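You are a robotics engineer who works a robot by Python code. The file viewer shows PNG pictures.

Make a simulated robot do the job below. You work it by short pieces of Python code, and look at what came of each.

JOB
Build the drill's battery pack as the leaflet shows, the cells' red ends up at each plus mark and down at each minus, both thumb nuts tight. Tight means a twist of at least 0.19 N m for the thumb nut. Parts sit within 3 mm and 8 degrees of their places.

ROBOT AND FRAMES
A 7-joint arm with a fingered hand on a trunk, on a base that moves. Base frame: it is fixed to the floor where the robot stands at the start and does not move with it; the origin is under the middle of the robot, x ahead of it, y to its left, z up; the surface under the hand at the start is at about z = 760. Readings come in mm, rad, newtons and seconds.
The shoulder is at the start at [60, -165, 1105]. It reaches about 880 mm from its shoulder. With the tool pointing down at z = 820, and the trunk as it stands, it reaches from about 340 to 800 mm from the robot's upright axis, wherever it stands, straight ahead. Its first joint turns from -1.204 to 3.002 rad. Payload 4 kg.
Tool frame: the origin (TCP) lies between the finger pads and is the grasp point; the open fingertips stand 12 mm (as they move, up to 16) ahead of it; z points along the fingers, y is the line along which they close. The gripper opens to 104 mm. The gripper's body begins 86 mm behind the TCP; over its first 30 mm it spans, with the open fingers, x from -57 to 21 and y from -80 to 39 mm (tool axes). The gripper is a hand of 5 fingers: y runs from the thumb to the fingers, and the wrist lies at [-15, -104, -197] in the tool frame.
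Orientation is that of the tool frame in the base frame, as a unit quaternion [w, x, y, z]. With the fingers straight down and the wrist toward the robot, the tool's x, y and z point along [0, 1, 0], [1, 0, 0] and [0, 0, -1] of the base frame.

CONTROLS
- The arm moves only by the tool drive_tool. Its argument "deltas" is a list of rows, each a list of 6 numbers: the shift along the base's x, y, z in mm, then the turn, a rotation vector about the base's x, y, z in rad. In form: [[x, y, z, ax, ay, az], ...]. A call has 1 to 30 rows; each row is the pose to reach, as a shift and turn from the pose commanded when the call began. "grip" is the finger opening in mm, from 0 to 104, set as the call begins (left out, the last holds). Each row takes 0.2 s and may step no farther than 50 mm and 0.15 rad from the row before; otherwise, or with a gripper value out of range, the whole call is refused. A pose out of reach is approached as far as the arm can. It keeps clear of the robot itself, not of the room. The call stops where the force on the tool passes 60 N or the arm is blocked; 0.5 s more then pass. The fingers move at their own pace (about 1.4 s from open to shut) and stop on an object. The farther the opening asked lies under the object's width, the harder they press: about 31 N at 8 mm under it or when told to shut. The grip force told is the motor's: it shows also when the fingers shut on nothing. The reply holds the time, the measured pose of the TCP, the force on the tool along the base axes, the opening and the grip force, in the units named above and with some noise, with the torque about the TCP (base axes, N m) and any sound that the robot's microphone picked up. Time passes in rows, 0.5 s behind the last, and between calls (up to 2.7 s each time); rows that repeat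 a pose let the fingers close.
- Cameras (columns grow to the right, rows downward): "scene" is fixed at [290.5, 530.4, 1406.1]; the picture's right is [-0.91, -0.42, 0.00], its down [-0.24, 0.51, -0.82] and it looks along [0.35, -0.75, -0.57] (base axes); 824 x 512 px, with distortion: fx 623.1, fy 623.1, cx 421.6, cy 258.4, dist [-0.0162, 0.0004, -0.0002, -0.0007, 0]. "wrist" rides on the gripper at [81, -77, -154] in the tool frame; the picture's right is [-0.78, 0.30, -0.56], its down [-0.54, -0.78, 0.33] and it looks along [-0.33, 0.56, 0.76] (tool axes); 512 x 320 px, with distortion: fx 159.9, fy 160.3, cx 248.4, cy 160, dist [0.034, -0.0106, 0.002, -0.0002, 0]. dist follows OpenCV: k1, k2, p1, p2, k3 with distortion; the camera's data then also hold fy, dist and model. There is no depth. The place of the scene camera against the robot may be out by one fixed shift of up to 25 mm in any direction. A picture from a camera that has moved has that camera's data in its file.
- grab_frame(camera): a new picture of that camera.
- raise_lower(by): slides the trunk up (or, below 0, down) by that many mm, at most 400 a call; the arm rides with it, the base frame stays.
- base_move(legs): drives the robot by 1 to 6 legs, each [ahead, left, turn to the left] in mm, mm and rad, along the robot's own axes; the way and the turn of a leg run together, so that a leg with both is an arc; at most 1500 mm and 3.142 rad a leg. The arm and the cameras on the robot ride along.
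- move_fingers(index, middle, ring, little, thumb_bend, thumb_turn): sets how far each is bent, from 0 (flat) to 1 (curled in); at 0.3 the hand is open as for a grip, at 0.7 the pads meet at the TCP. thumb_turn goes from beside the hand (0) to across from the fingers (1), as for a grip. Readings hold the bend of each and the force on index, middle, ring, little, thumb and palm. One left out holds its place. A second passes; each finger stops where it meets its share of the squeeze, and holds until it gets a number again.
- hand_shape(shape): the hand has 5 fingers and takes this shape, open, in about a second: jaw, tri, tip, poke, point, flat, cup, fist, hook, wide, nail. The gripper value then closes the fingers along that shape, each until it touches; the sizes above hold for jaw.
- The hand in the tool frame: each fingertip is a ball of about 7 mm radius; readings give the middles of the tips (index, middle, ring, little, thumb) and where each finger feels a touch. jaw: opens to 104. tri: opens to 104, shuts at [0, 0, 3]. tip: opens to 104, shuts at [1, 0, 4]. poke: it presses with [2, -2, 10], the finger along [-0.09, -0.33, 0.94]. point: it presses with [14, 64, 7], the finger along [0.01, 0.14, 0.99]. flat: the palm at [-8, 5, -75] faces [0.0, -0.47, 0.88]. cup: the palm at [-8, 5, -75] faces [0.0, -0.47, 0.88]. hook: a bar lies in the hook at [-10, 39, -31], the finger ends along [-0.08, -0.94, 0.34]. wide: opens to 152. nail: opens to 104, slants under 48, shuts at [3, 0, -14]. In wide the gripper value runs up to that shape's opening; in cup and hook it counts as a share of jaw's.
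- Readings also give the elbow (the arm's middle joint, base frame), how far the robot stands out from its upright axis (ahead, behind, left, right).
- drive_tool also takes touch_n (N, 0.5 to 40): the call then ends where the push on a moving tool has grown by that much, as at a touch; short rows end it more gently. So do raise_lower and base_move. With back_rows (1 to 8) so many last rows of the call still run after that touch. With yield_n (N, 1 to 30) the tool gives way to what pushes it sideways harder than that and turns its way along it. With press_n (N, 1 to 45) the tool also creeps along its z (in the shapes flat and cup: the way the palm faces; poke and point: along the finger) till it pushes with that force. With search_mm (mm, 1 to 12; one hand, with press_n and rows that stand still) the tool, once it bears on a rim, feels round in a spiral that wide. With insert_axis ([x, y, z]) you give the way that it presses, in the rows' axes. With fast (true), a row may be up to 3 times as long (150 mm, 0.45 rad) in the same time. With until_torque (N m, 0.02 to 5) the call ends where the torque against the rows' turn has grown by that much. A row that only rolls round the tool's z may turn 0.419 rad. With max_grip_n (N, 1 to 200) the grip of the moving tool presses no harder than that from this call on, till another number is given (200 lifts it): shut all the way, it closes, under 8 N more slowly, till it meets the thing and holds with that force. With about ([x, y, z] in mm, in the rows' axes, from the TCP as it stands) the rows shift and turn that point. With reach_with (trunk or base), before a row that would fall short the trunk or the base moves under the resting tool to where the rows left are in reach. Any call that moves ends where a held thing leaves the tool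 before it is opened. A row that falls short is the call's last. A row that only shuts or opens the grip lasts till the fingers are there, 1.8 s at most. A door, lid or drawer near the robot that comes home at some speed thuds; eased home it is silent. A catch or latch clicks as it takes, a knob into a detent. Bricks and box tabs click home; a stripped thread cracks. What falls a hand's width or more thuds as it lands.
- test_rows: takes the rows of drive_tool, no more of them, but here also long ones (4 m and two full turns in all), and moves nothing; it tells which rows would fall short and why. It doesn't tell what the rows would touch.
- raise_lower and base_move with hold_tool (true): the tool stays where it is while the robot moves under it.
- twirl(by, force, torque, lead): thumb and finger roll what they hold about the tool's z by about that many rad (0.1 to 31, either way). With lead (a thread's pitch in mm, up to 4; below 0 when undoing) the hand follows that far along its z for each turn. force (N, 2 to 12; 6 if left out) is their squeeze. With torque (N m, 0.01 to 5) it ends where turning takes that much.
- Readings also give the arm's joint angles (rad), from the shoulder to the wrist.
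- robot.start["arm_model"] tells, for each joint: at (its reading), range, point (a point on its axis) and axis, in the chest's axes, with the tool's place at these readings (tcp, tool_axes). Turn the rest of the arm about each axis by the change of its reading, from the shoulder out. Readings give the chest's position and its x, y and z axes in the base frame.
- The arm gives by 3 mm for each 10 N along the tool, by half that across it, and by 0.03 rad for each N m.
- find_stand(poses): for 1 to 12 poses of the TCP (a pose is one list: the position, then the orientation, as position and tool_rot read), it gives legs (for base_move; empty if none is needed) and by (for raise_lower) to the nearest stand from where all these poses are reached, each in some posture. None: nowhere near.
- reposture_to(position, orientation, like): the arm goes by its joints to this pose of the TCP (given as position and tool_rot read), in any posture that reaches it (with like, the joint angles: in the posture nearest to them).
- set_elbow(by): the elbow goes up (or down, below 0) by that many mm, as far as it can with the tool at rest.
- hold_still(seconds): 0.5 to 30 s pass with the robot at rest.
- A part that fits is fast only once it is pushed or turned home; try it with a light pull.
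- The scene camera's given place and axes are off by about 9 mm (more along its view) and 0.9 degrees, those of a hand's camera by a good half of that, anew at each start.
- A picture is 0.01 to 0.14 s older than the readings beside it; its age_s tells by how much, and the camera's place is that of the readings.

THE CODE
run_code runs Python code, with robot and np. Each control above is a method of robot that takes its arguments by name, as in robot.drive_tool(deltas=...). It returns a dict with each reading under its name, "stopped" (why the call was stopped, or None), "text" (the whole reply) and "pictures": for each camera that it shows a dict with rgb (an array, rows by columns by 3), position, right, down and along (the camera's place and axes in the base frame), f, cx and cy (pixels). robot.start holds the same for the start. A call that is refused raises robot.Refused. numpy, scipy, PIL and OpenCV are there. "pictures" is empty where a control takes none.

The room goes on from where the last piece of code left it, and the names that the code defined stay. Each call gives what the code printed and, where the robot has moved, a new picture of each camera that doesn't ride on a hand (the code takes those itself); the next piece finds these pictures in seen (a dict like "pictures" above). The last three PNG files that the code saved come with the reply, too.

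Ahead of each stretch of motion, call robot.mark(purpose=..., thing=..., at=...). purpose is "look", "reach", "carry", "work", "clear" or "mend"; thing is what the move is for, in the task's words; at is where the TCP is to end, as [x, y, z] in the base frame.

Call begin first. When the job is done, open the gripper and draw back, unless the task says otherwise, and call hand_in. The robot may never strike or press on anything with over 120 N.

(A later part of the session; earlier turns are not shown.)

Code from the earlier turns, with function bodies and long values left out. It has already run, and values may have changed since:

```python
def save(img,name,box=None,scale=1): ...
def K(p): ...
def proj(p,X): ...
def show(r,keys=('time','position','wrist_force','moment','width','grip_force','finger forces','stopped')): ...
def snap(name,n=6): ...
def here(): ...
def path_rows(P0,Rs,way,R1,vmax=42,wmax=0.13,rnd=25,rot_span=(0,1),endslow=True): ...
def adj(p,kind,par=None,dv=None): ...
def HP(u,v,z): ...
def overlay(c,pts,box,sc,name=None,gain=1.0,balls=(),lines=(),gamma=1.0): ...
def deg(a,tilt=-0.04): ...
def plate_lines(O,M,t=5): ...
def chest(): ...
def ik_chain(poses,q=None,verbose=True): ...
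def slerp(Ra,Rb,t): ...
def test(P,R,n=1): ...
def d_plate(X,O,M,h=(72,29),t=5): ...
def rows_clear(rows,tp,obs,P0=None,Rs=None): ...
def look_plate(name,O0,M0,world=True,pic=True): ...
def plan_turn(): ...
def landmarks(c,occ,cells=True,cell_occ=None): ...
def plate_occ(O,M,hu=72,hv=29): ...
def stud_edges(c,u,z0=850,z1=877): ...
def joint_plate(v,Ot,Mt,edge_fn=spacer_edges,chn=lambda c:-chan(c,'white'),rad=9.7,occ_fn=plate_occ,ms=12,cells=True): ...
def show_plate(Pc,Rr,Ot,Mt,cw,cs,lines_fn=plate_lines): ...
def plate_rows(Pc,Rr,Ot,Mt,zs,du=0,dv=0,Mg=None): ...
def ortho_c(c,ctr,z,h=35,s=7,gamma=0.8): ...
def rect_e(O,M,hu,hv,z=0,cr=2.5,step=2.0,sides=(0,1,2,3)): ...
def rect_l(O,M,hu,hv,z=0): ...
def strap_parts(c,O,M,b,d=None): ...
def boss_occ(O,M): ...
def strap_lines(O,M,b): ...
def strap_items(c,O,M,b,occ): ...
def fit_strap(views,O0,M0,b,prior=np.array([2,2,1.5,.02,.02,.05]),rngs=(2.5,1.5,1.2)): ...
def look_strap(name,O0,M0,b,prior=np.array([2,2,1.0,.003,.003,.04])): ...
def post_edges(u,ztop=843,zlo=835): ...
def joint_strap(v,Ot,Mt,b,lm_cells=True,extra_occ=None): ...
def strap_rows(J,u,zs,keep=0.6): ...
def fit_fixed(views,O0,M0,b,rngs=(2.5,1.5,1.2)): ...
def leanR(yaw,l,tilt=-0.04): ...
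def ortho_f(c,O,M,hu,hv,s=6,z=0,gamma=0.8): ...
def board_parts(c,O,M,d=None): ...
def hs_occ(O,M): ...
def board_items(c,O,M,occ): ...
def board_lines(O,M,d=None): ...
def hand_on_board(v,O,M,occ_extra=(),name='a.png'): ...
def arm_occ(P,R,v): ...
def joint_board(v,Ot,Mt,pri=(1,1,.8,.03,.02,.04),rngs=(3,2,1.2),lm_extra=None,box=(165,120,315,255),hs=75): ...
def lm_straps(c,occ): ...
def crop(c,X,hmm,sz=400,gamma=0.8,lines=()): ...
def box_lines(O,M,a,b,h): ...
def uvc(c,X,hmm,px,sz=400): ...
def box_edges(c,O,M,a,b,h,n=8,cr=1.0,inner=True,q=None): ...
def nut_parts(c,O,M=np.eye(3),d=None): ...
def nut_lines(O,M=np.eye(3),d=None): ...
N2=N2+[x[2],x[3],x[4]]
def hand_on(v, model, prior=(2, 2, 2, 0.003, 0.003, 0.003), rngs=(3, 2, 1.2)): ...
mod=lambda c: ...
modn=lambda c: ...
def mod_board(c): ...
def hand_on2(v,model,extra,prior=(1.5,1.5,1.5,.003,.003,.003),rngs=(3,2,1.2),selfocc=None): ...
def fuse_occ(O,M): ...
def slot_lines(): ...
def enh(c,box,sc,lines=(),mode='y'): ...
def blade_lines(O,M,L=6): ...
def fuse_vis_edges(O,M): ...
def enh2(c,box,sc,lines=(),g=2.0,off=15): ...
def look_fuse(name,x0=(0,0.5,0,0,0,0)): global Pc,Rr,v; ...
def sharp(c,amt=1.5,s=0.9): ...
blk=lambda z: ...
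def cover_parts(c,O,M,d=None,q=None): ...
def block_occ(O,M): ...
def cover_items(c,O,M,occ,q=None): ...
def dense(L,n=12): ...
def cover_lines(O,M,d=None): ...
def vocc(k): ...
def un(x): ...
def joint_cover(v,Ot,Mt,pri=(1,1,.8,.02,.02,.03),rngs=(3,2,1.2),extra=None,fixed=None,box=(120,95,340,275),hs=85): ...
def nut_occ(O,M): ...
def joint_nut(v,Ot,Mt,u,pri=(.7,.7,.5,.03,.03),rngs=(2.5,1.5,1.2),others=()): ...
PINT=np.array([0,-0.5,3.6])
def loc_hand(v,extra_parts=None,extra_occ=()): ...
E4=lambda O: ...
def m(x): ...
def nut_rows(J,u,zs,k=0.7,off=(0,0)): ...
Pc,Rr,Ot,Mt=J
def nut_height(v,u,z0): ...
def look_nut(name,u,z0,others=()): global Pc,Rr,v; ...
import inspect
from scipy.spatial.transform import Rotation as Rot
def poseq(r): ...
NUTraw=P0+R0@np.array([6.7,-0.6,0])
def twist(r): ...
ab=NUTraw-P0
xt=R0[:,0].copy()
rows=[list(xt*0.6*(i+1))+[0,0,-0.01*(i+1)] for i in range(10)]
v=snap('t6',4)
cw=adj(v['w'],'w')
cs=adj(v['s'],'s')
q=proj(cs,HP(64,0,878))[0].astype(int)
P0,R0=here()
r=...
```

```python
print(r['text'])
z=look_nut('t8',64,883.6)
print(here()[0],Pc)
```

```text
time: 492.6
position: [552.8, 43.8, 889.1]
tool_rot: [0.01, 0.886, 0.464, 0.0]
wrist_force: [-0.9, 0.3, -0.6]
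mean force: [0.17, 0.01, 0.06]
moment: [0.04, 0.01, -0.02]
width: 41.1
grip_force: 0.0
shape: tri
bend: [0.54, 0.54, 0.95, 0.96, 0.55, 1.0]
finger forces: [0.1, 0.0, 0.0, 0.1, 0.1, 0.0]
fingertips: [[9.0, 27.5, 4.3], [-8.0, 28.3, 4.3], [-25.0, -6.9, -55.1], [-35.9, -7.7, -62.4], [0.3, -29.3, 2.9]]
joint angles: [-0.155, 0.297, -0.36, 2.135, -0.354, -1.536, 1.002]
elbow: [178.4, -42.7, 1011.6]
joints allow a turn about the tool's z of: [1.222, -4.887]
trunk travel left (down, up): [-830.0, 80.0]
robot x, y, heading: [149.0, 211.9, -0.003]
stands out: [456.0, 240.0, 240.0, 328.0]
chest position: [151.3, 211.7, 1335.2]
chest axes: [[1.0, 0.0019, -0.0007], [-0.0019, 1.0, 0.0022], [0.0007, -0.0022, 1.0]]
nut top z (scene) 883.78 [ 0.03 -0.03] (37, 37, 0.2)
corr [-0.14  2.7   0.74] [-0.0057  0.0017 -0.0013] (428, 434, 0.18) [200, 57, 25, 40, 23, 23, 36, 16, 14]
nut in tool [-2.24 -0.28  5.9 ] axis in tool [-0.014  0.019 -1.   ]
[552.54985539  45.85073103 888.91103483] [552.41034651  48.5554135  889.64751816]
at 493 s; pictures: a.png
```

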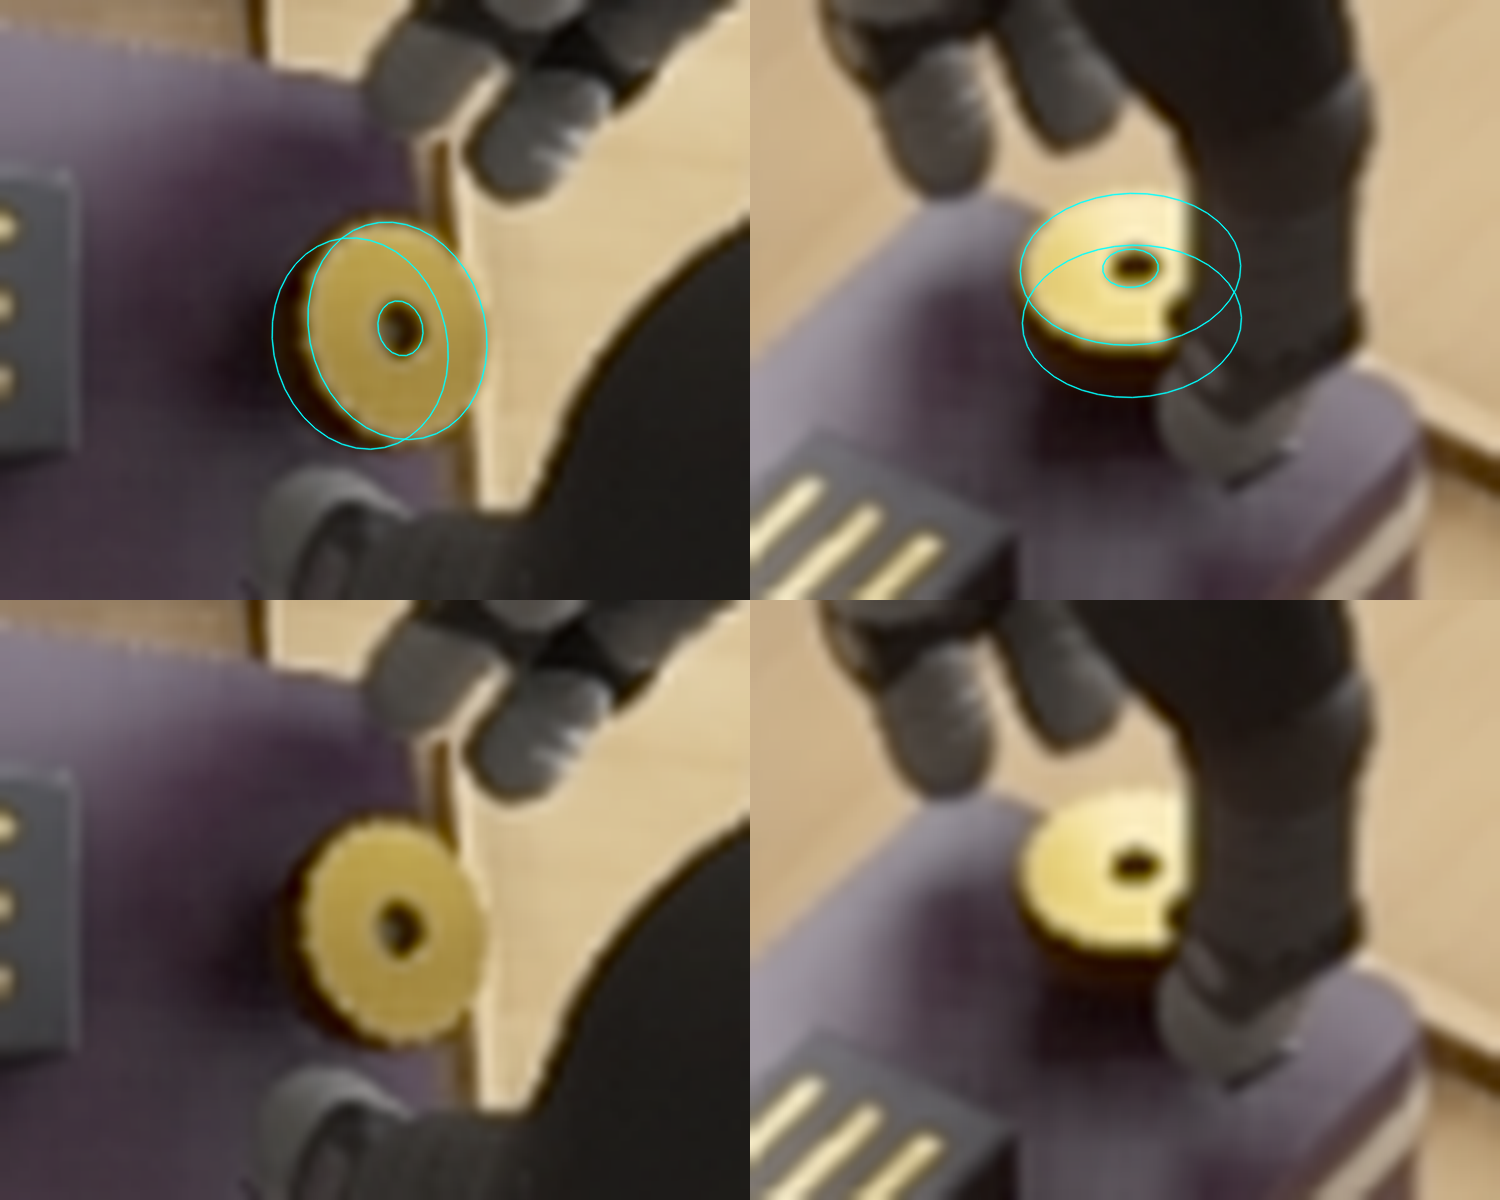

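```python
def twist(r):
    P,R=poseq(r); F=np.array(r['wrist_force']); M=np.array(r['moment']); d=(NUTraw-P)/1000
    tc=r.get('touch') or [None]*5; pts=[np.array(tc[i][:2]) for i in(0,1,4) if tc[i] is not None]
    c=R.T@(NUTraw-P); c2=c[:2].copy()
    if len(pts)>=2:
        from scipy.optimize import least_squares
        c2=least_squares(lambda x:np.r_[[np.linalg.norm(p-x)-12.6 for p in pts],0.3*(x-c[:2])],c[:2]).x
    d=R@np.r_[c2,0]/1000
    Mn=M[2]-(d[0]*F[1]-d[1]*F[0])
    print('t',r['time'],'twist %.3f'%Mn,'Mz',M[2],'F tool',np.round(R.T@F,1),'nut(arm)',np.round(c[:2],1),'nut(touch)',np.round(c2,1),'ff',[r['finger forces'][i] for i in(0,1,4)],'\n   tips',[r['fingertips'][i] for i in(0,1,4)],'touch',[tc[i] for i in(0,1,4)],'|',r['stopped'],[l for l in r['text'].split('\n') if 'sound' in l or 'heard' in l])
    return Mn,c2,R.T@F
c_now=Rr.T@(HP(64,0,883.6)-Pc)
d=Rr@(c_now-np.array([-1.5,-0.4,1.0]))
print(d)
robot.mark(purpose='mend',thing='right thumb nut',at=np.round(here()[0]+d,1).tolist())
r=robot.drive_tool(deltas=[list(d*f)+[0,0,0] for f in(0.35,0.75,1,1)],grip=35)
show(r)
z=look_nut('t9',64,883.6)
print(here()[0],Pc,r['position'])
```

```text
[-0.28974247 -0.78615747 -5.06051703]
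time 493.9 | position [552.9, 43.6, 884.3] | wrist_force [0.4, -0.4, 1.8] | moment [0.01, 0.03, 0.0] | width 34.4 | grip_force 0.0 | finger forces [0.0, 0.0, 0.1, 0.1, 1.6, 0.0] | stopped None
   >> touch: [-, -, -, -, [3.5, -29.2, 11.5]]
nut top z (scene) 883.86 [ 0.02 -0.03] (37, 37, 0.21)
corr [0.24 1.61 1.54] [-0.0047 -0.0012 -0.0016] (423, 428, 0.22) [200, 56, 23, 40, 23, 23, 36, 16, 11]
nut in tool [-1.64 -0.65  0.61] axis in tool [-0.012  0.02  -1.   ]
[552.16222567  46.12483528 882.91955411] [552.40473906  47.73241523 884.46302645] [552.9, 43.6, 884.3]
at 494 s; pictures: scene, a.png
```

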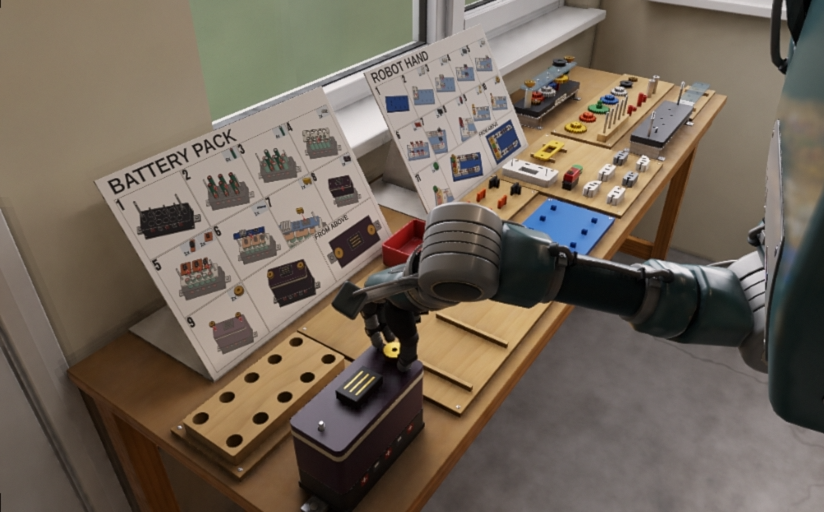

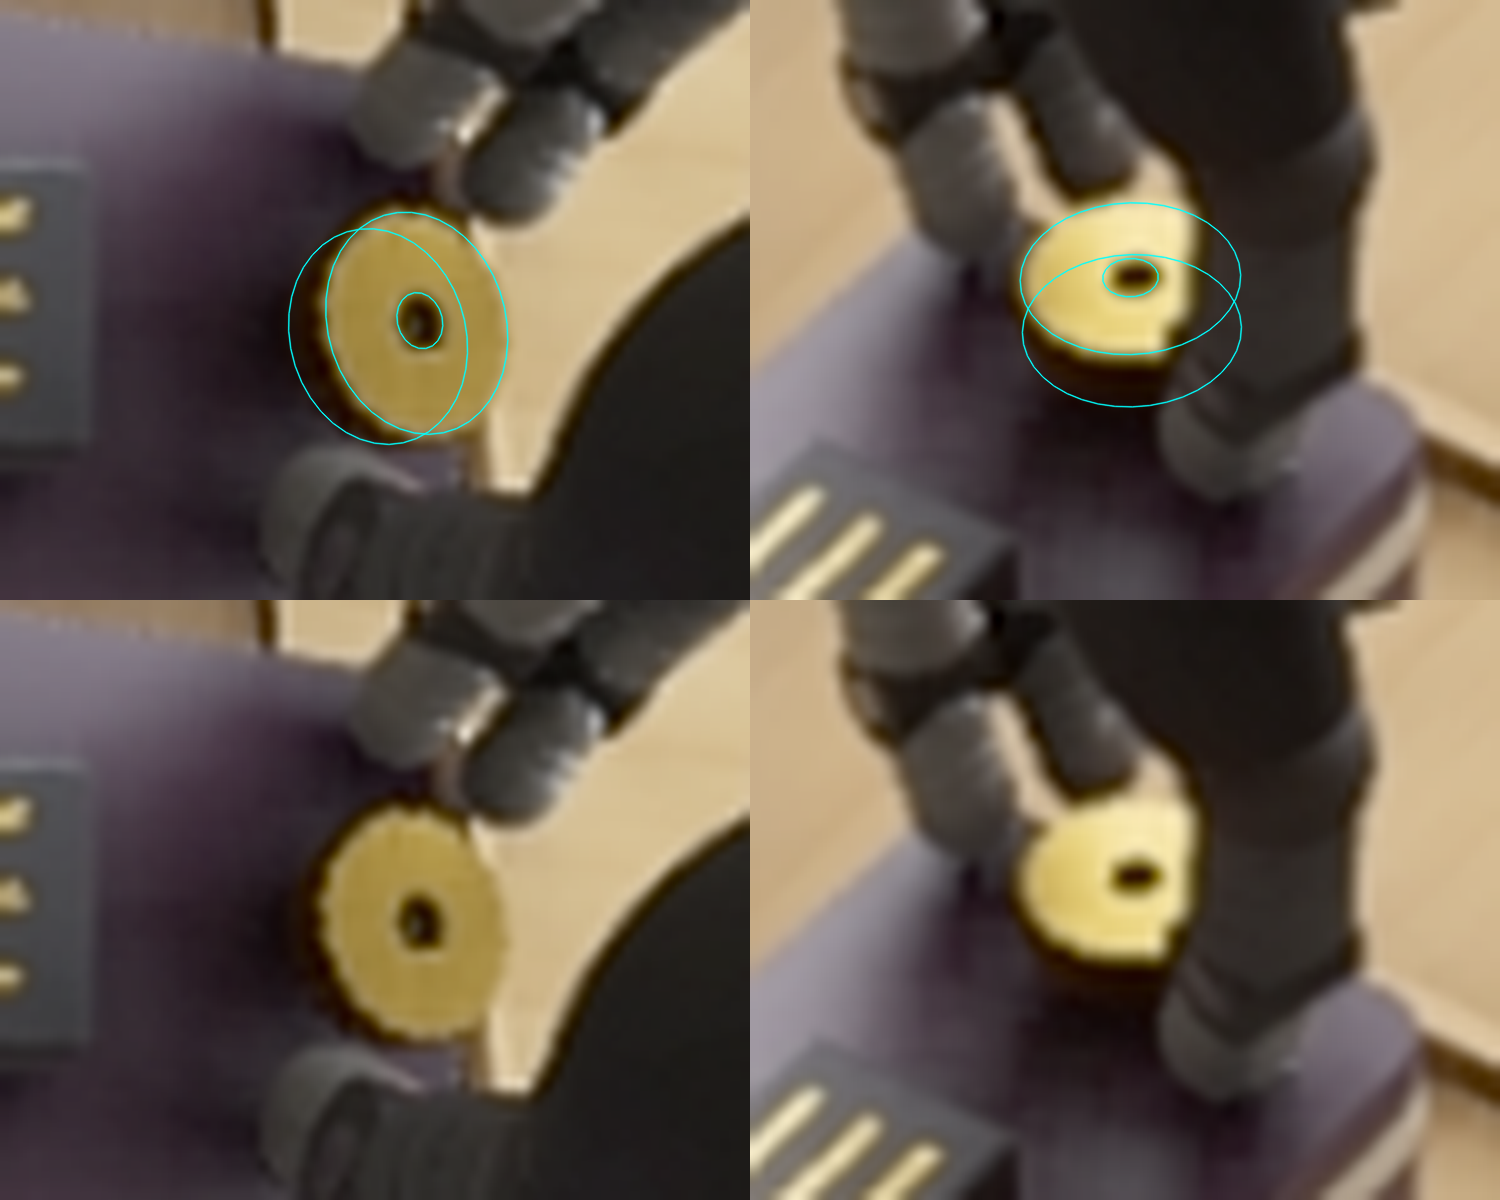

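```python
P,R=poseq(r); NUTraw=P+R@np.array([-1.64,-0.65,0])
robot.mark(purpose='work',thing='right thumb nut',at=np.round(P+[0,0,1],1).tolist())
def tighten(target=0.225,xt=-1.0,first=0.2,step=0.1,nmax=9,total=1.0):
    global r
    Mn,c,F=twist(r); best=Mn; turned=0
    for k in range(nmax):
        if Mn>=target: return 'tight',best,turned
        if abs(F[0])>16 or abs(c[0]-xt)>5: return 'slip',best,turned
        if turned>=total: break
        P,R=poseq(r); ab=R@np.r_[c,0]; ab[2]=0; x=R[:,0].copy(); x[2]=0
        dth=first if Mn<0.08 else (step if Mn<target-0.04 else step*0.7)
        dx=np.clip(0.7*(c[0]-xt),-1.2,1.5) if abs(c[0]-xt)>0.6 else 0.
        n=max(2,int(round(dth/0.06)))
        r=robot.drive_tool(deltas=[list(x*dx*(i+1)/n)+[0,0,-dth*(i+1)/n] for i in range(n)],about=ab.tolist()); turned+=dth
        print('-- step',k,'dth',dth,'dx',round(dx,2)); Mn,c,F=twist(r); best=max(best,Mn)
    return ('tight' if Mn>=target else 'more'),best,turned
r=robot.drive_tool(deltas=[[0,0,1,0,0,0]]*4,grip=0,max_grip_n=23)
res=tighten(); print(res)
v=snap('t10',1)
if res[0]!='more':
    robot.mark(purpose='clear',thing='right thumb nut',at=np.round(poseq(r)[0]+[0,0,3],1).tolist())
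    r=robot.drive_tool(deltas=[[0]*6,[0]*6,[0,0,1.5,0,0,0],[0,0,3,0,0,0]],grip=38); twist(r)
cw=adj(v['w'],'w'); cs=adj(v['s'],'s'); q=proj(cs,HP(64,0,878))[0].astype(int)
save(np.hstack([overlay(cw,[],(205,160,280,220),10,lines=[],gamma=0.65),overlay(cs,[],(q[0]-37,q[1]-30,q[0]+38,q[1]+30),10,lines=[],gamma=0.65)]),'a.png')
```

```text
t 495.2 twist 0.021 Mz 0.02 F tool [ 0.3  0.9 -0.1] nut(arm) [-0.9 -0.2] nut(touch) [ 0.6 -2.1] ff [2.1, 3.0, 4.0] 
   tips [[8.9, 14.0, 3.9], [-8.9, 13.4, 4.0], [0.6, -20.9, 2.9]] touch [[8.5, 7.8, 3.9], [-5.5, 8.7, 3.7], [0.4, -14.7, 3.8]] | None []
-- step 0 dth 0.2 dx 1.12
t 496.3 twist 0.059 Mz 0.06 F tool [-0.6  2.6 -0.2] nut(arm) [-0.6  0.7] nut(touch) [ 0.2 -2.1] ff [10.6, 14.7, 21.2] 
   tips [[10.1, 12.3, 2.9], [-5.7, 13.2, 4.1], [-3.0, -18.7, 2.1]] touch [[8.1, 7.6, 2.9], [-4.1, 9.3, 3.9], [-0.2, -14.4, 2.0]] | None []
-- step 1 dth 0.2 dx 0.87
t 497.4 twist 0.206 Mz 0.21 F tool [-4.6 -0.7  0.1] nut(arm) [-0.   1.6] nut(touch) [ 0.7 -0.7] ff [13.4, 8.4, 20.5] 
   tips [[9.9, 13.8, 2.5], [-14.3, 6.9, 1.6], [-4.5, -17.0, 1.7]] touch [[7.6, 9.3, 3.4], [-10.3, 4.8, 1.9], [-0.6, -12.9, 1.6]] | None []
-- step 2 dth 0.06999999999999999 dx 1.18
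t 498.1 twist 0.149 Mz 0.16 F tool [-11.2   2.3   0.5] nut(arm) [2.7 1.5] nut(touch) [ 4.1 -1.9] ff [15.9, 14.1, 22.1] 
   tips [[10.3, 13.9, 3.3], [-10.3, 9.0, 3.1], [-2.3, -17.7, 1.4]] touch [[8.4, 9.3, 3.7], [-5.6, 5.8, 2.7], [0.3, -13.4, 1.9]] | None []
('slip', np.float64(0.2064197754738609), 0.47000000000000003)
t 501.5 twist 0.028 Mz 0.03 F tool [-0.4  0.6  0. ] nut(arm) [-3.4  0. ] nut(touch) [-3.4  0. ] ff [0.1, 0.0, 0.0] 
   tips [[9.4, 26.3, 4.5], [-9.0, 26.0, 3.8], [0.2, -26.1, 2.5]] touch [None, None, None] | None []
at 502 s; pictures: scene, a.png
```

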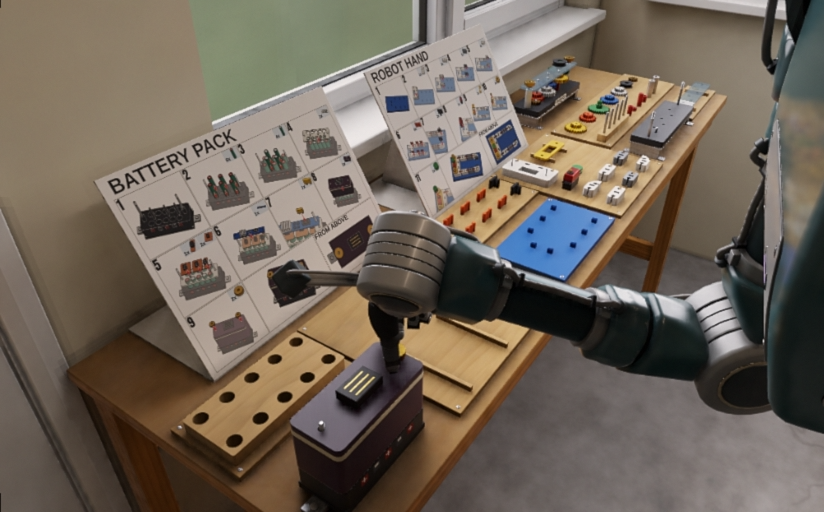

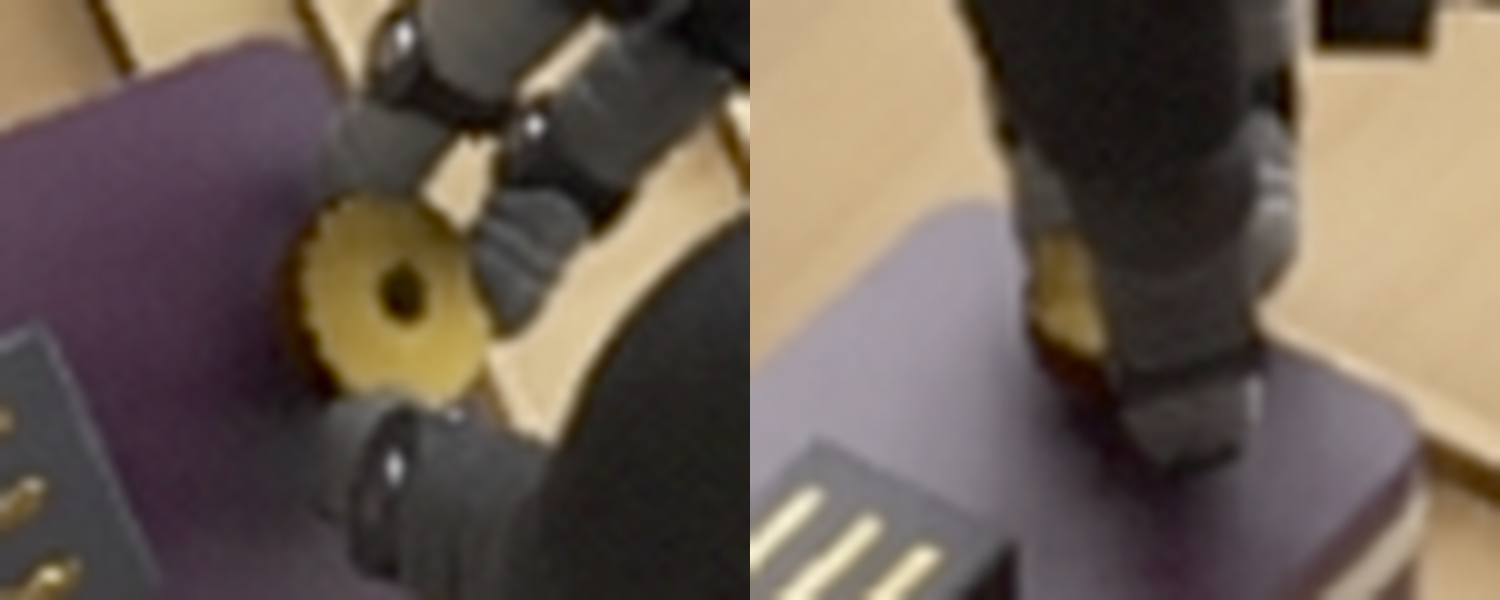

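```python
z=look_nut('t11',64,883.6)
P0,R0=here()
Rn=deg(-12,-0.01)
Pn=HP(64,0,883.6)-Rn@np.array([-1.5,-0.8,2.0])
d=Pn-Pc; rv=Rot.from_matrix(Rn@Rr.T).as_rotvec(); print(d,rv)
robot.mark(purpose='reach',thing='right thumb nut',at=np.round(P0+d,1).tolist())
fs=[0.1,0.27,0.46,0.65,0.83,0.95,1,1]
r=robot.drive_tool(deltas=[list(d*f)+list(rv*f) for f in fs],grip=35); show(r)
z=look_nut('t12',64,883.6)
```

```text
nut top z (scene) 882.66 [ 0.   -0.01] (7, 7, 0.06)
corr [-0.11  2.16 -0.53] [-0.0043 -0.0005 -0.0005] (408, 426, 0.31) [200, 52, 23, 40, 24, 24, 36, 16, 11]
nut in tool [-3.63  0.83  5.12] axis in tool [-0.015  0.018 -1.   ]
[-1.21449808 -3.13559416 -2.10939181] [-0.00520114 -0.00339566 -0.37402276]
time 503.2 | position [552.6, 41.3, 886.7] | wrist_force [-0.7, -0.3, -0.3] | moment [-0.02, 0.02, 0.01] | width 33.4 | grip_force 0.0 | finger forces [0.0, 0.0, 0.0, 0.0, 0.0, 0.1] | stopped None
nut top z (scene) 883.54 [ 0.02 -0.02] (26, 26, 0.29)
corr [-0.5   1.8  -1.44] [ 0.0081 -0.0129  0.0029] (339, 401, 0.36) [200, 45, 13, 40, 24, 24, 29, 16, 10]
nut in tool [-0.72 -2.69  0.85] axis in tool [ 0.007  0.02  -1.   ]
at 503 s; pictures: scene, a.png
```

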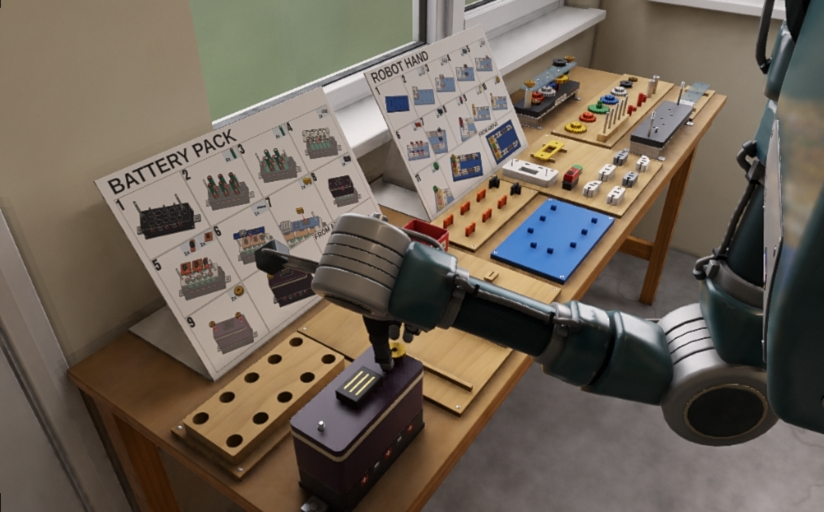

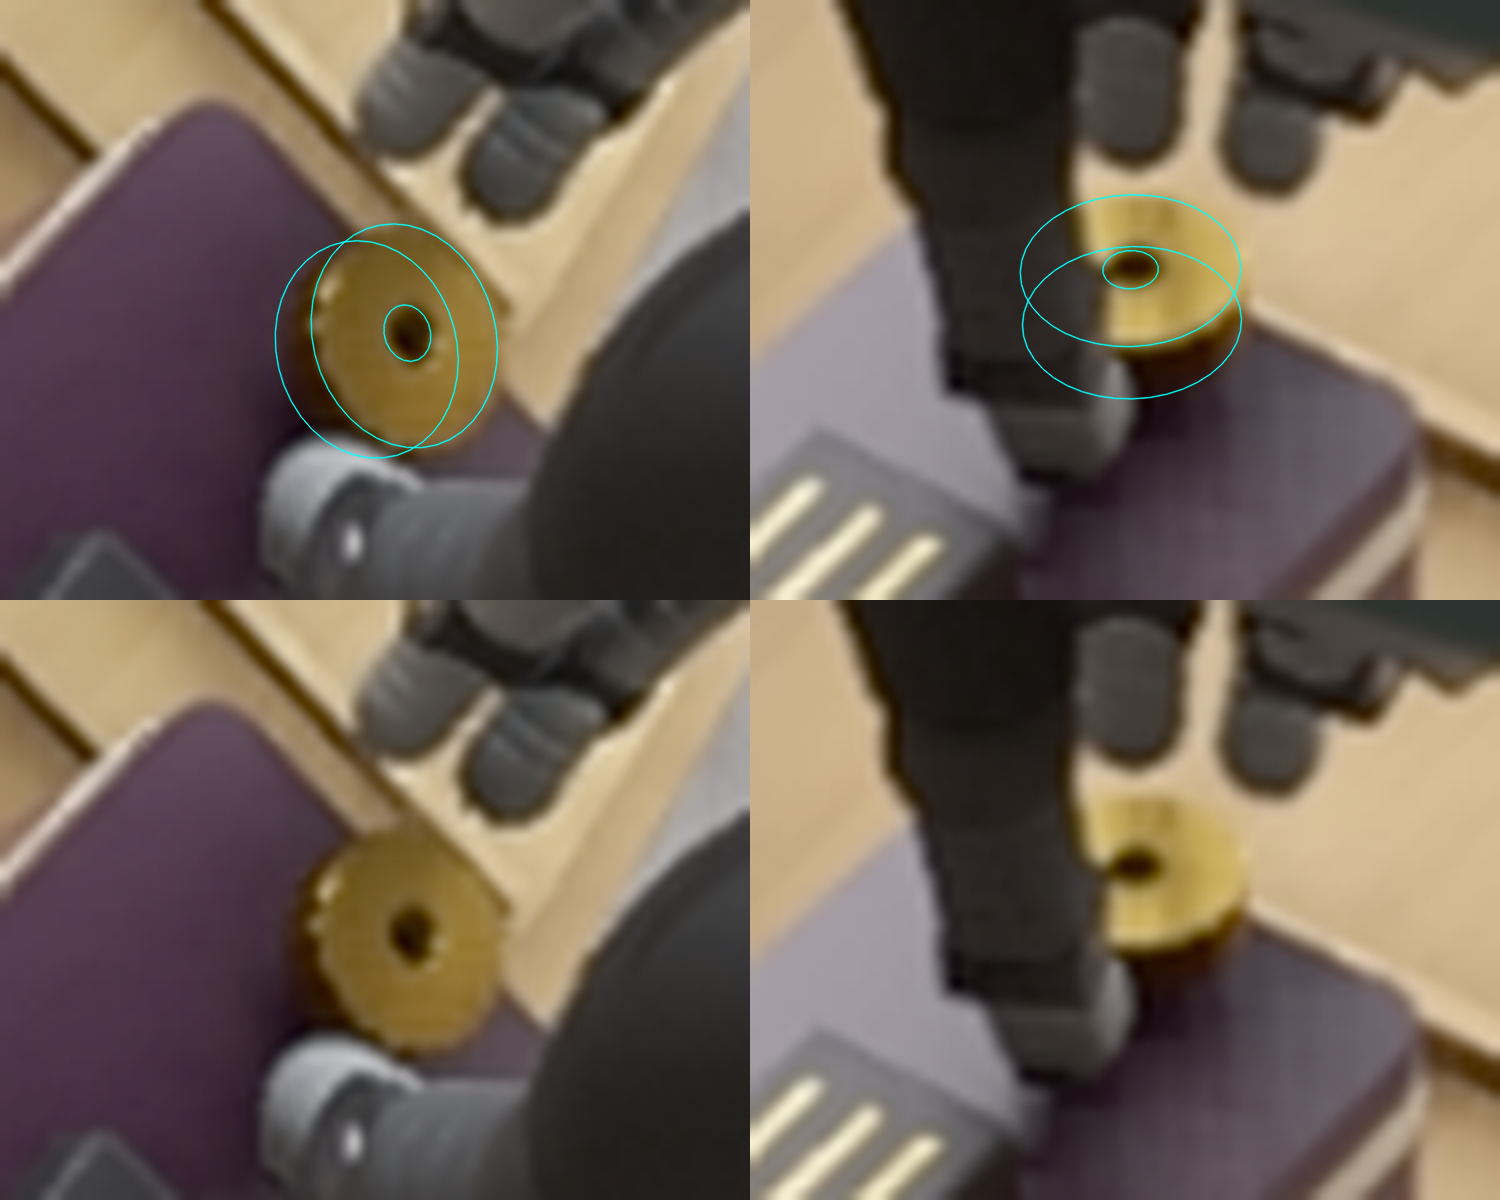

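```python
import types,builtins
over={'R0','P0','P','R','P1','R1','V','z','d','o','f','nm','q','cw','cs','rows','ab','xt','Rn','Pn','rv','fs','c_now','res','v','os','inspect'}
import dis
def gl(code):
    s={i.argval for i in dis.get_instructions(code) if i.opname=='LOAD_GLOBAL'}
    for c in code.co_consts:
        if isinstance(c,types.CodeType): s|=gl(c)
    return s
for n_,f_ in list(globals().items()):
    if isinstance(f_,types.FunctionType):
        s_=gl(f_.__code__)&over
        if s_: print(n_,s_)
dis.dis(deg)
print(r['text'])
```

```text
Ry {'R0'}
snap {'V'}
look_cell {'V'}
look_rack {'V'}
look_fuse {'v'}
vocc {'V'}
look_nut {'v'}
  2           RESUME                   0
              LOAD_GLOBAL              1 (Ry + NULL)
              LOAD_GLOBAL              2 (th)
              LOAD_GLOBAL              4 (np)
              LOAD_ATTR                7 (radians + NULL|self)
              LOAD_FAST                0 (a)
              CALL                     1
              BINARY_OP                0 (+)
              CALL                     1
              LOAD_GLOBAL              8 (Rot)
              LOAD_ATTR               11 (from_rotvec + NULL|self)
              LOAD_FAST                1 (tilt)
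              LOAD_CONST               1 (0)
              LOAD_CONST               1 (0)
              BUILD_LIST               3
              CALL                     1
              LOAD_ATTR               13 (as_matrix + NULL|self)
              CALL                     0
              BINARY_OP                4 (@)
              RETURN_VALUE
time: 503.2
position: [552.6, 41.3, 886.7]
tool_rot: [0.013, 0.998, 0.062, -0.002]
wrist_force: [-0.7, -0.3, -0.3]
moment: [-0.02, 0.02, 0.01]
width: 33.4
grip_force: 0.0
shape: tri
bend: [0.57, 0.57, 0.95, 0.96, 0.57, 1.0]
finger forces: [0.0, 0.0, 0.0, 0.0, 0.0, 0.1]
fingertips: [[8.8, 24.5, 3.5], [-8.7, 25.2, 4.4], [-24.7, -7.1, -55.6], [-35.8, -8.0, -62.3], [-0.2, -25.1, 2.9]]
joint angles: [0.002, -0.009, -0.302, 1.899, -0.726, -1.943, 1.489]
elbow: [227.4, 59.2, 991.8]
joints allow a turn about the tool's z of: [0.349, -5.585]
trunk travel left (down, up): [-830.0, 80.0]
robot x, y, heading: [148.9, 211.7, -0.003]
stands out: [433.0, 240.0, 240.0, 240.0]
chest position: [150.7, 212.8, 1334.4]
chest axes: [[1.0, 0.0016, -0.0013], [-0.0016, 1.0, 0.0014], [0.0013, -0.0014, 1.0]]
at 503 s; pictures: none, as the robot has not moved
```

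```python
R0=np.array([[0,1,0],[1,0,0],[0,0,-1.]])
print(np.round(Rot.from_matrix(deg(8,-0.02)).as_quat(),3))
Pa,Ra=poseq(r)
Rn=deg(-5,-0.012)
# raw place of the nut, as found near this heading before
NUT0=np.array([552.9,43.6,884.3])+poseq({'position':[0,0,0],'tool_rot':[0.01,0.886,0.464,0.0]})[1]@np.array([-1.64,-0.65,0])
Pn=NUT0-Rn@np.array([-1.5,-0.8,0]); Pn[2]=886.3
d=Pn-Pa; rv=Rot.from_matrix(Rn@Ra.T).as_rotvec(); print(NUT0,d,rv)
assert 1.0<rv[2]<1.4
robot.mark(purpose='reach',thing='right thumb nut',at=np.round(Pn,1).tolist())
t_=np.arange(1,12)/11; fs=list(0.45*t_+0.55*(3*t_**2-2*t_**3))+[1,1]
rows=[list(d*f+[0,0,2.5*np.sin(np.pi*f)**0.5 if 0<f<1 else 0])+list(rv*f) for f in fs]
r=robot.drive_tool(deltas=rows,grip=40); show(r)
z=look_nut('t13',64,883.6)
```

```text
[0.716 0.698 0.007 0.007]
[551.43166839  42.62220218 884.30369975] [-0.01907928  2.57485014 -0.4       ] [0.01485853 0.00513887 1.19426816]
time 505.9 | position [552.5, 43.8, 885.0] | wrist_force [0.4, 0.4, 0.1] | moment [0.05, -0.03, -0.02] | width 38.4 | grip_force 0.0 | finger forces [0.0, 0.0, 0.1, 0.0, 0.1, 0.0] | stopped None
   >> mean force: [0.21, -0.28, 0.19]
nut top z (scene) 883.83 [ 0.03 -0.05] (52, 52, 0.16)
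corr [-1.32  1.88  0.3 ] [-0.0072 -0.0008 -0.0015] (418, 433, 0.18) [200, 56, 23, 40, 24, 24, 36, 16, 14]
nut in tool [-1.73  0.61  1.89] axis in tool [-0.011  0.015 -1.   ]
at 506 s; pictures: scene, a.png
```

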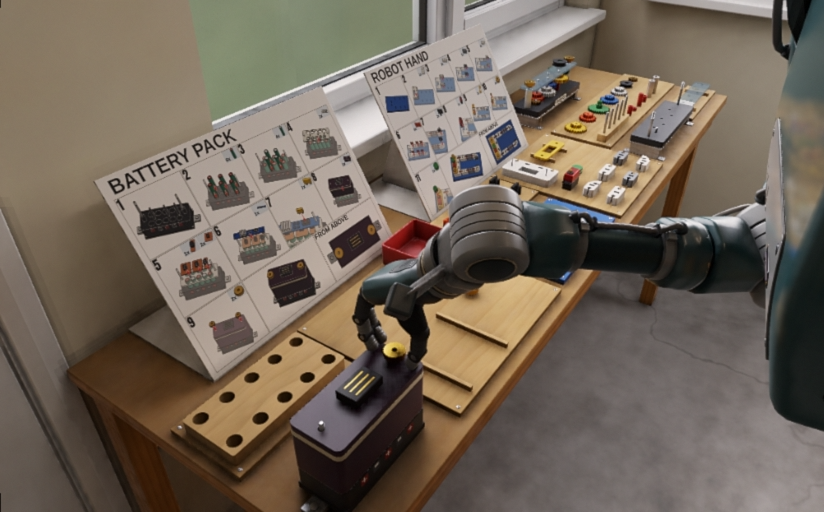

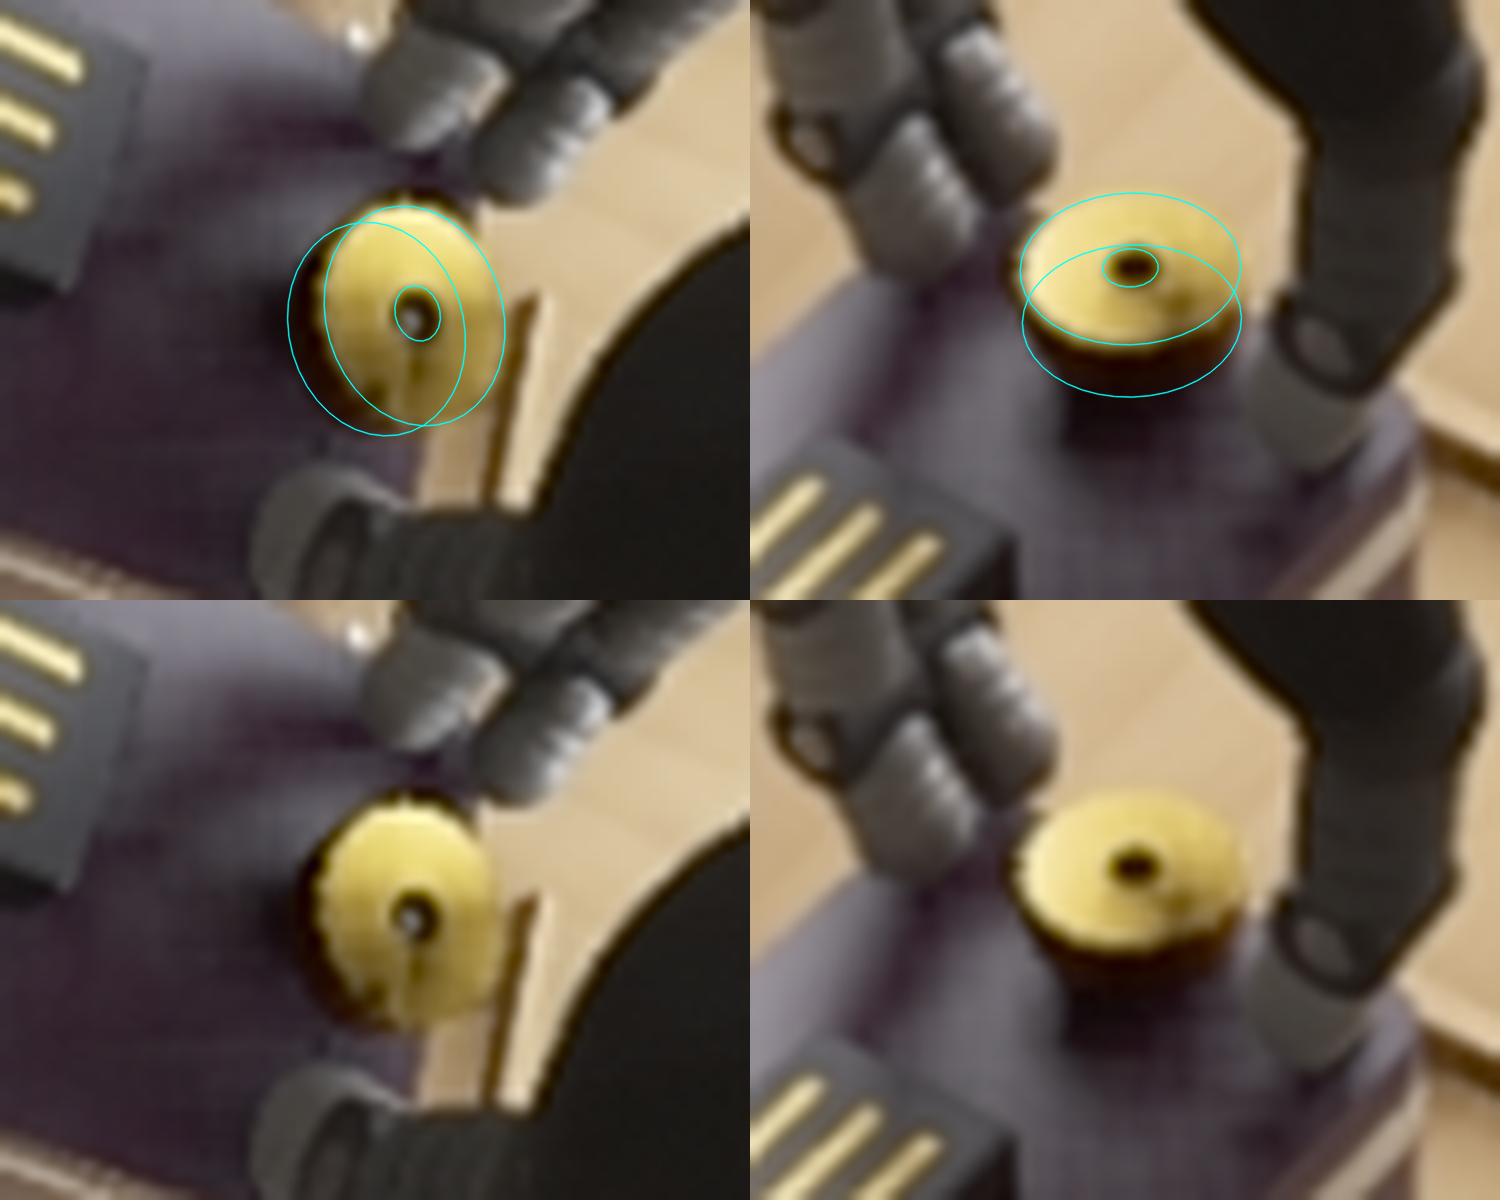

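```python
Pa,Ra=poseq(r); NUTraw=Pa+Ra@np.array([-0.5,-0.9,0])
xa=Ra[:,0].copy(); xa[2]=0
robot.mark(purpose='work',thing='right thumb nut',at=np.round(Pa+2*xa,1).tolist())
r=robot.drive_tool(deltas=[list(xa*s)+[0,0,0] for s in(1,2,2,2,2,2,2,2)],grip=0,max_grip_n=26)
Mn,c,F=twist(r)
def final_turn(c,n=11,w=0.07,ff=0.3,tq=0.25):
    global r
    Pa,Ra=poseq(r); ab=Ra@np.r_[c,0]; ab[2]=0; xa=Ra[:,0].copy(); xa[2]=0
    rows=[list(Rot.from_rotvec([0,0,-w*(i+1)]).apply(xa)*ff*min(i+1,8))+[0,0,-w*(i+1)] for i in range(n)]
    r=robot.drive_tool(deltas=rows,about=ab.tolist(),until_torque=tq); r1=r
    r=robot.drive_tool(deltas=[[0]*6,[0]*6,[0,0,1.5,0,0,0],[0,0,3,0,0,0]],grip=40)
    twist(r1); print('turned',Rot.from_matrix(poseq(r1)[1]@Ra.T).as_rotvec()[2]); twist(r)
    return r1
if abs(F[0])<12 and -5.5<c[0]<0.5:
    r1=final_turn(c)
```

```text
t 508.0 twist -0.026 Mz -0.03 F tool [ 1.7 -0.7  0.2] nut(arm) [-3.3 -1. ] nut(touch) [-2.8 -1. ] ff [6.4, 8.3, 15.8] 
   tips [[8.3, 11.0, 3.7], [-9.4, 13.6, 3.5], [-0.1, -18.4, 1.6]] touch [[7.1, 6.7, 3.2], [-7.8, 10.1, 4.0], [0.0, -12.9, 3.5]] | None []
t 511.8 twist 0.207 Mz 0.2 F tool [-1.2 -2.6 -0.8] nut(arm) [-4.5  0.1] nut(touch) [-3.5 -1.6] ff [19.8, 13.4, 25.2] 
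   tips [[8.2, 9.2, 3.1], [-11.6, 14.4, 3.5], [-1.6, -17.9, 2.1]] touch [[5.3, 7.4, 3.1], [-9.3, 9.4, 2.3], [-1.8, -14.1, 1.6]] | stopped in row 11: the torque grew by the amount asked; the commanded pose is now the measured one []
turned -0.6399974205738043
t 514.5 twist -0.009 Mz -0.01 F tool [-0.3 -0.5 -0. ] nut(arm) [-3.2 -0.1] nut(touch) [-3.2 -0.1] ff [0.0, 0.0, 0.1] 
   tips [[8.5, 27.8, 4.1], [-8.6, 27.2, 3.6], [0.1, -28.0, 2.1]] touch [None, None, None] | None []
at 515 s; pictures: scene
```

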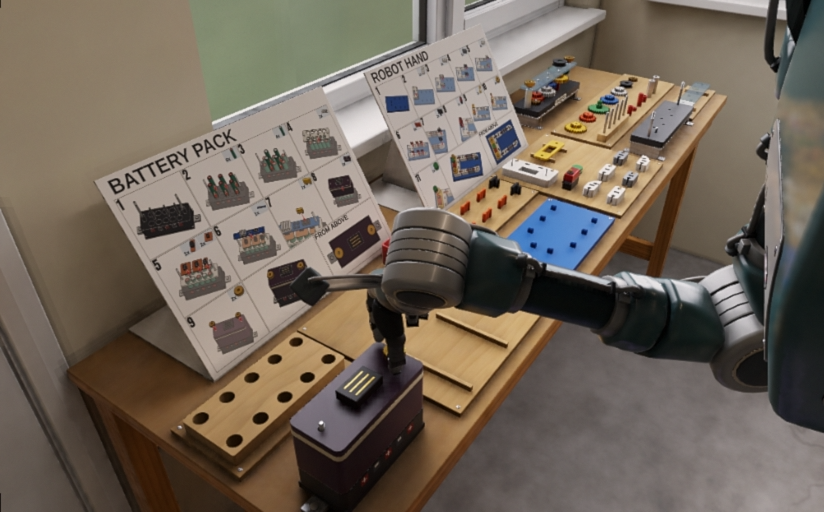

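```python
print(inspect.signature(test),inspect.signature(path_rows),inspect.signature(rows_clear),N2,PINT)
Rp=deg(25,-0.01)
Ph=N2-Rp@np.array([-0.3,-0.3,0.9])+[0,0,24]
Pa,Ra=here()
way=[Pa+[0,0,24],np.array([555,-70,908.]),Ph+[0,8,14],Ph]
rows=path_rows(Pa,Ra,way,Rp,vmax=40,rnd=22,rot_span=(0.08,0.95))
print(np.round(rows[:,:3]+Pa,0),np.round(rows[-1,3:],3))
print(robot.test_rows(deltas=rows.tolist())['text'])
v=snap('t14',4); cs=adj(v['s'],'s'); q=proj(cs,N2)[0].astype(int); print(q)
save(overlay(cs,[],(q[0]-110,q[1]-70,q[0]+110,q[1]+70),6,lines=nut_lines(N2),gamma=0.8),'a.png')
```

```text
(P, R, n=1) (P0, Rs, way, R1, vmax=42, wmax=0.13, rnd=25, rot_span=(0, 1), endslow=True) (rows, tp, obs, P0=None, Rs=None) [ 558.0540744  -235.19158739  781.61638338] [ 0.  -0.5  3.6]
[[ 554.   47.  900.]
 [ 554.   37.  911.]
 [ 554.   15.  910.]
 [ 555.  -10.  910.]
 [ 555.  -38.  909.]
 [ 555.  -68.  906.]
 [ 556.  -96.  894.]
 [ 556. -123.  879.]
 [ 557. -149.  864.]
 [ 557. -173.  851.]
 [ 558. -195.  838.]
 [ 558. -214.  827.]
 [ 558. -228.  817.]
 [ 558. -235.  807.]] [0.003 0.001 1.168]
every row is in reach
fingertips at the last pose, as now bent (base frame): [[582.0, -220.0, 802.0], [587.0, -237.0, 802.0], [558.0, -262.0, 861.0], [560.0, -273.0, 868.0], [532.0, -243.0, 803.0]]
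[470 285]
at 515 s; pictures: scene, a.png
```

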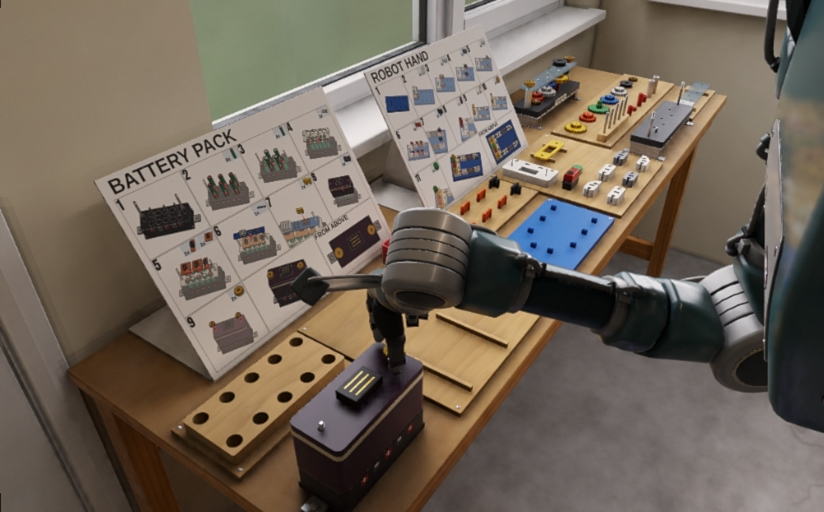

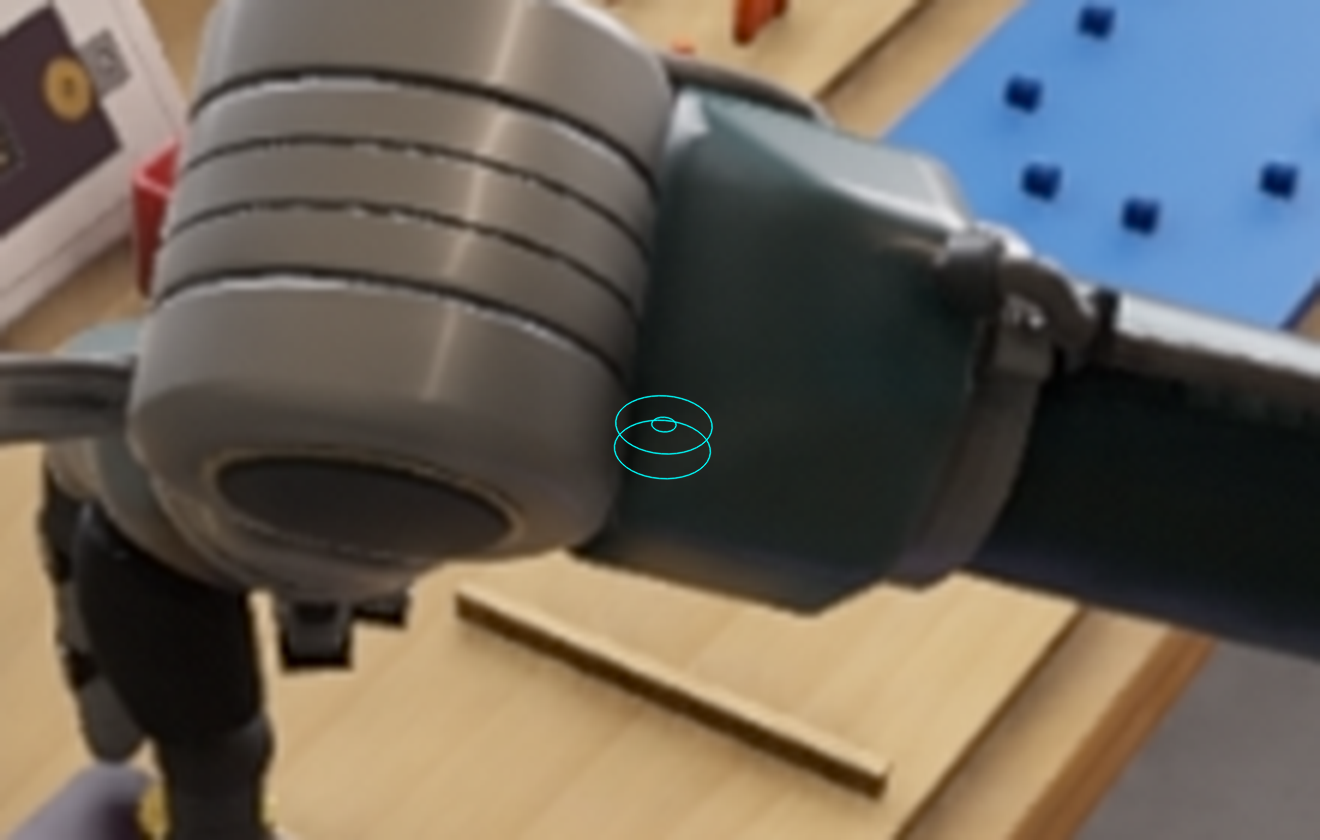

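```python
robot.mark(purpose='reach',thing='second thumb nut',at=np.round(Ph-[0,0,24],1).tolist())
r=robot.drive_tool(deltas=rows.tolist()+[rows[-1].tolist()],grip=42); show(r)
v=snap('n2a',8)
Pc,Rr,c=hand_on(v,lambda c:nut_parts(c,N2),prior=(4,4,2,.003,.003,.003),rngs=(6,3,2,1.2))
print('nut in tool',np.round(Rr.T@(N2-Pc),2),'axis',np.round(Rr[2],3))
cs=adj(v['s'],'s'); q=proj(cs,N2)[0].astype(int)
save(np.vstack([np.hstack([overlay(c,[],(195,160,270,220),10,lines=l,gamma=0.8),overlay(cs,[],(q[0]-37,q[1]-30,q[0]+38,q[1]+30),10,lines=l,gamma=0.8)]) for l in(nut_lines(N2),[])]),'a.png')
```

```text
time 518.4 | position [559.0, -234.5, 806.3] | wrist_force [0.2, 0.0, 0.1] | moment [0.01, 0.04, -0.04] | width 42.5 | grip_force 0.1 | finger forces [0.0, 0.1, 0.1, 0.0, 0.0, 0.1] | stopped None
corr [-0.48  0.68 -0.64] [0.0003 0.0004 0.    ] (65, 66, 0.1) [36, 16, 14]
nut in tool [-2.44 -1.1  23.47] axis [ 0.003  0.006 -1.   ]
at 518 s; pictures: scene, a.png
```

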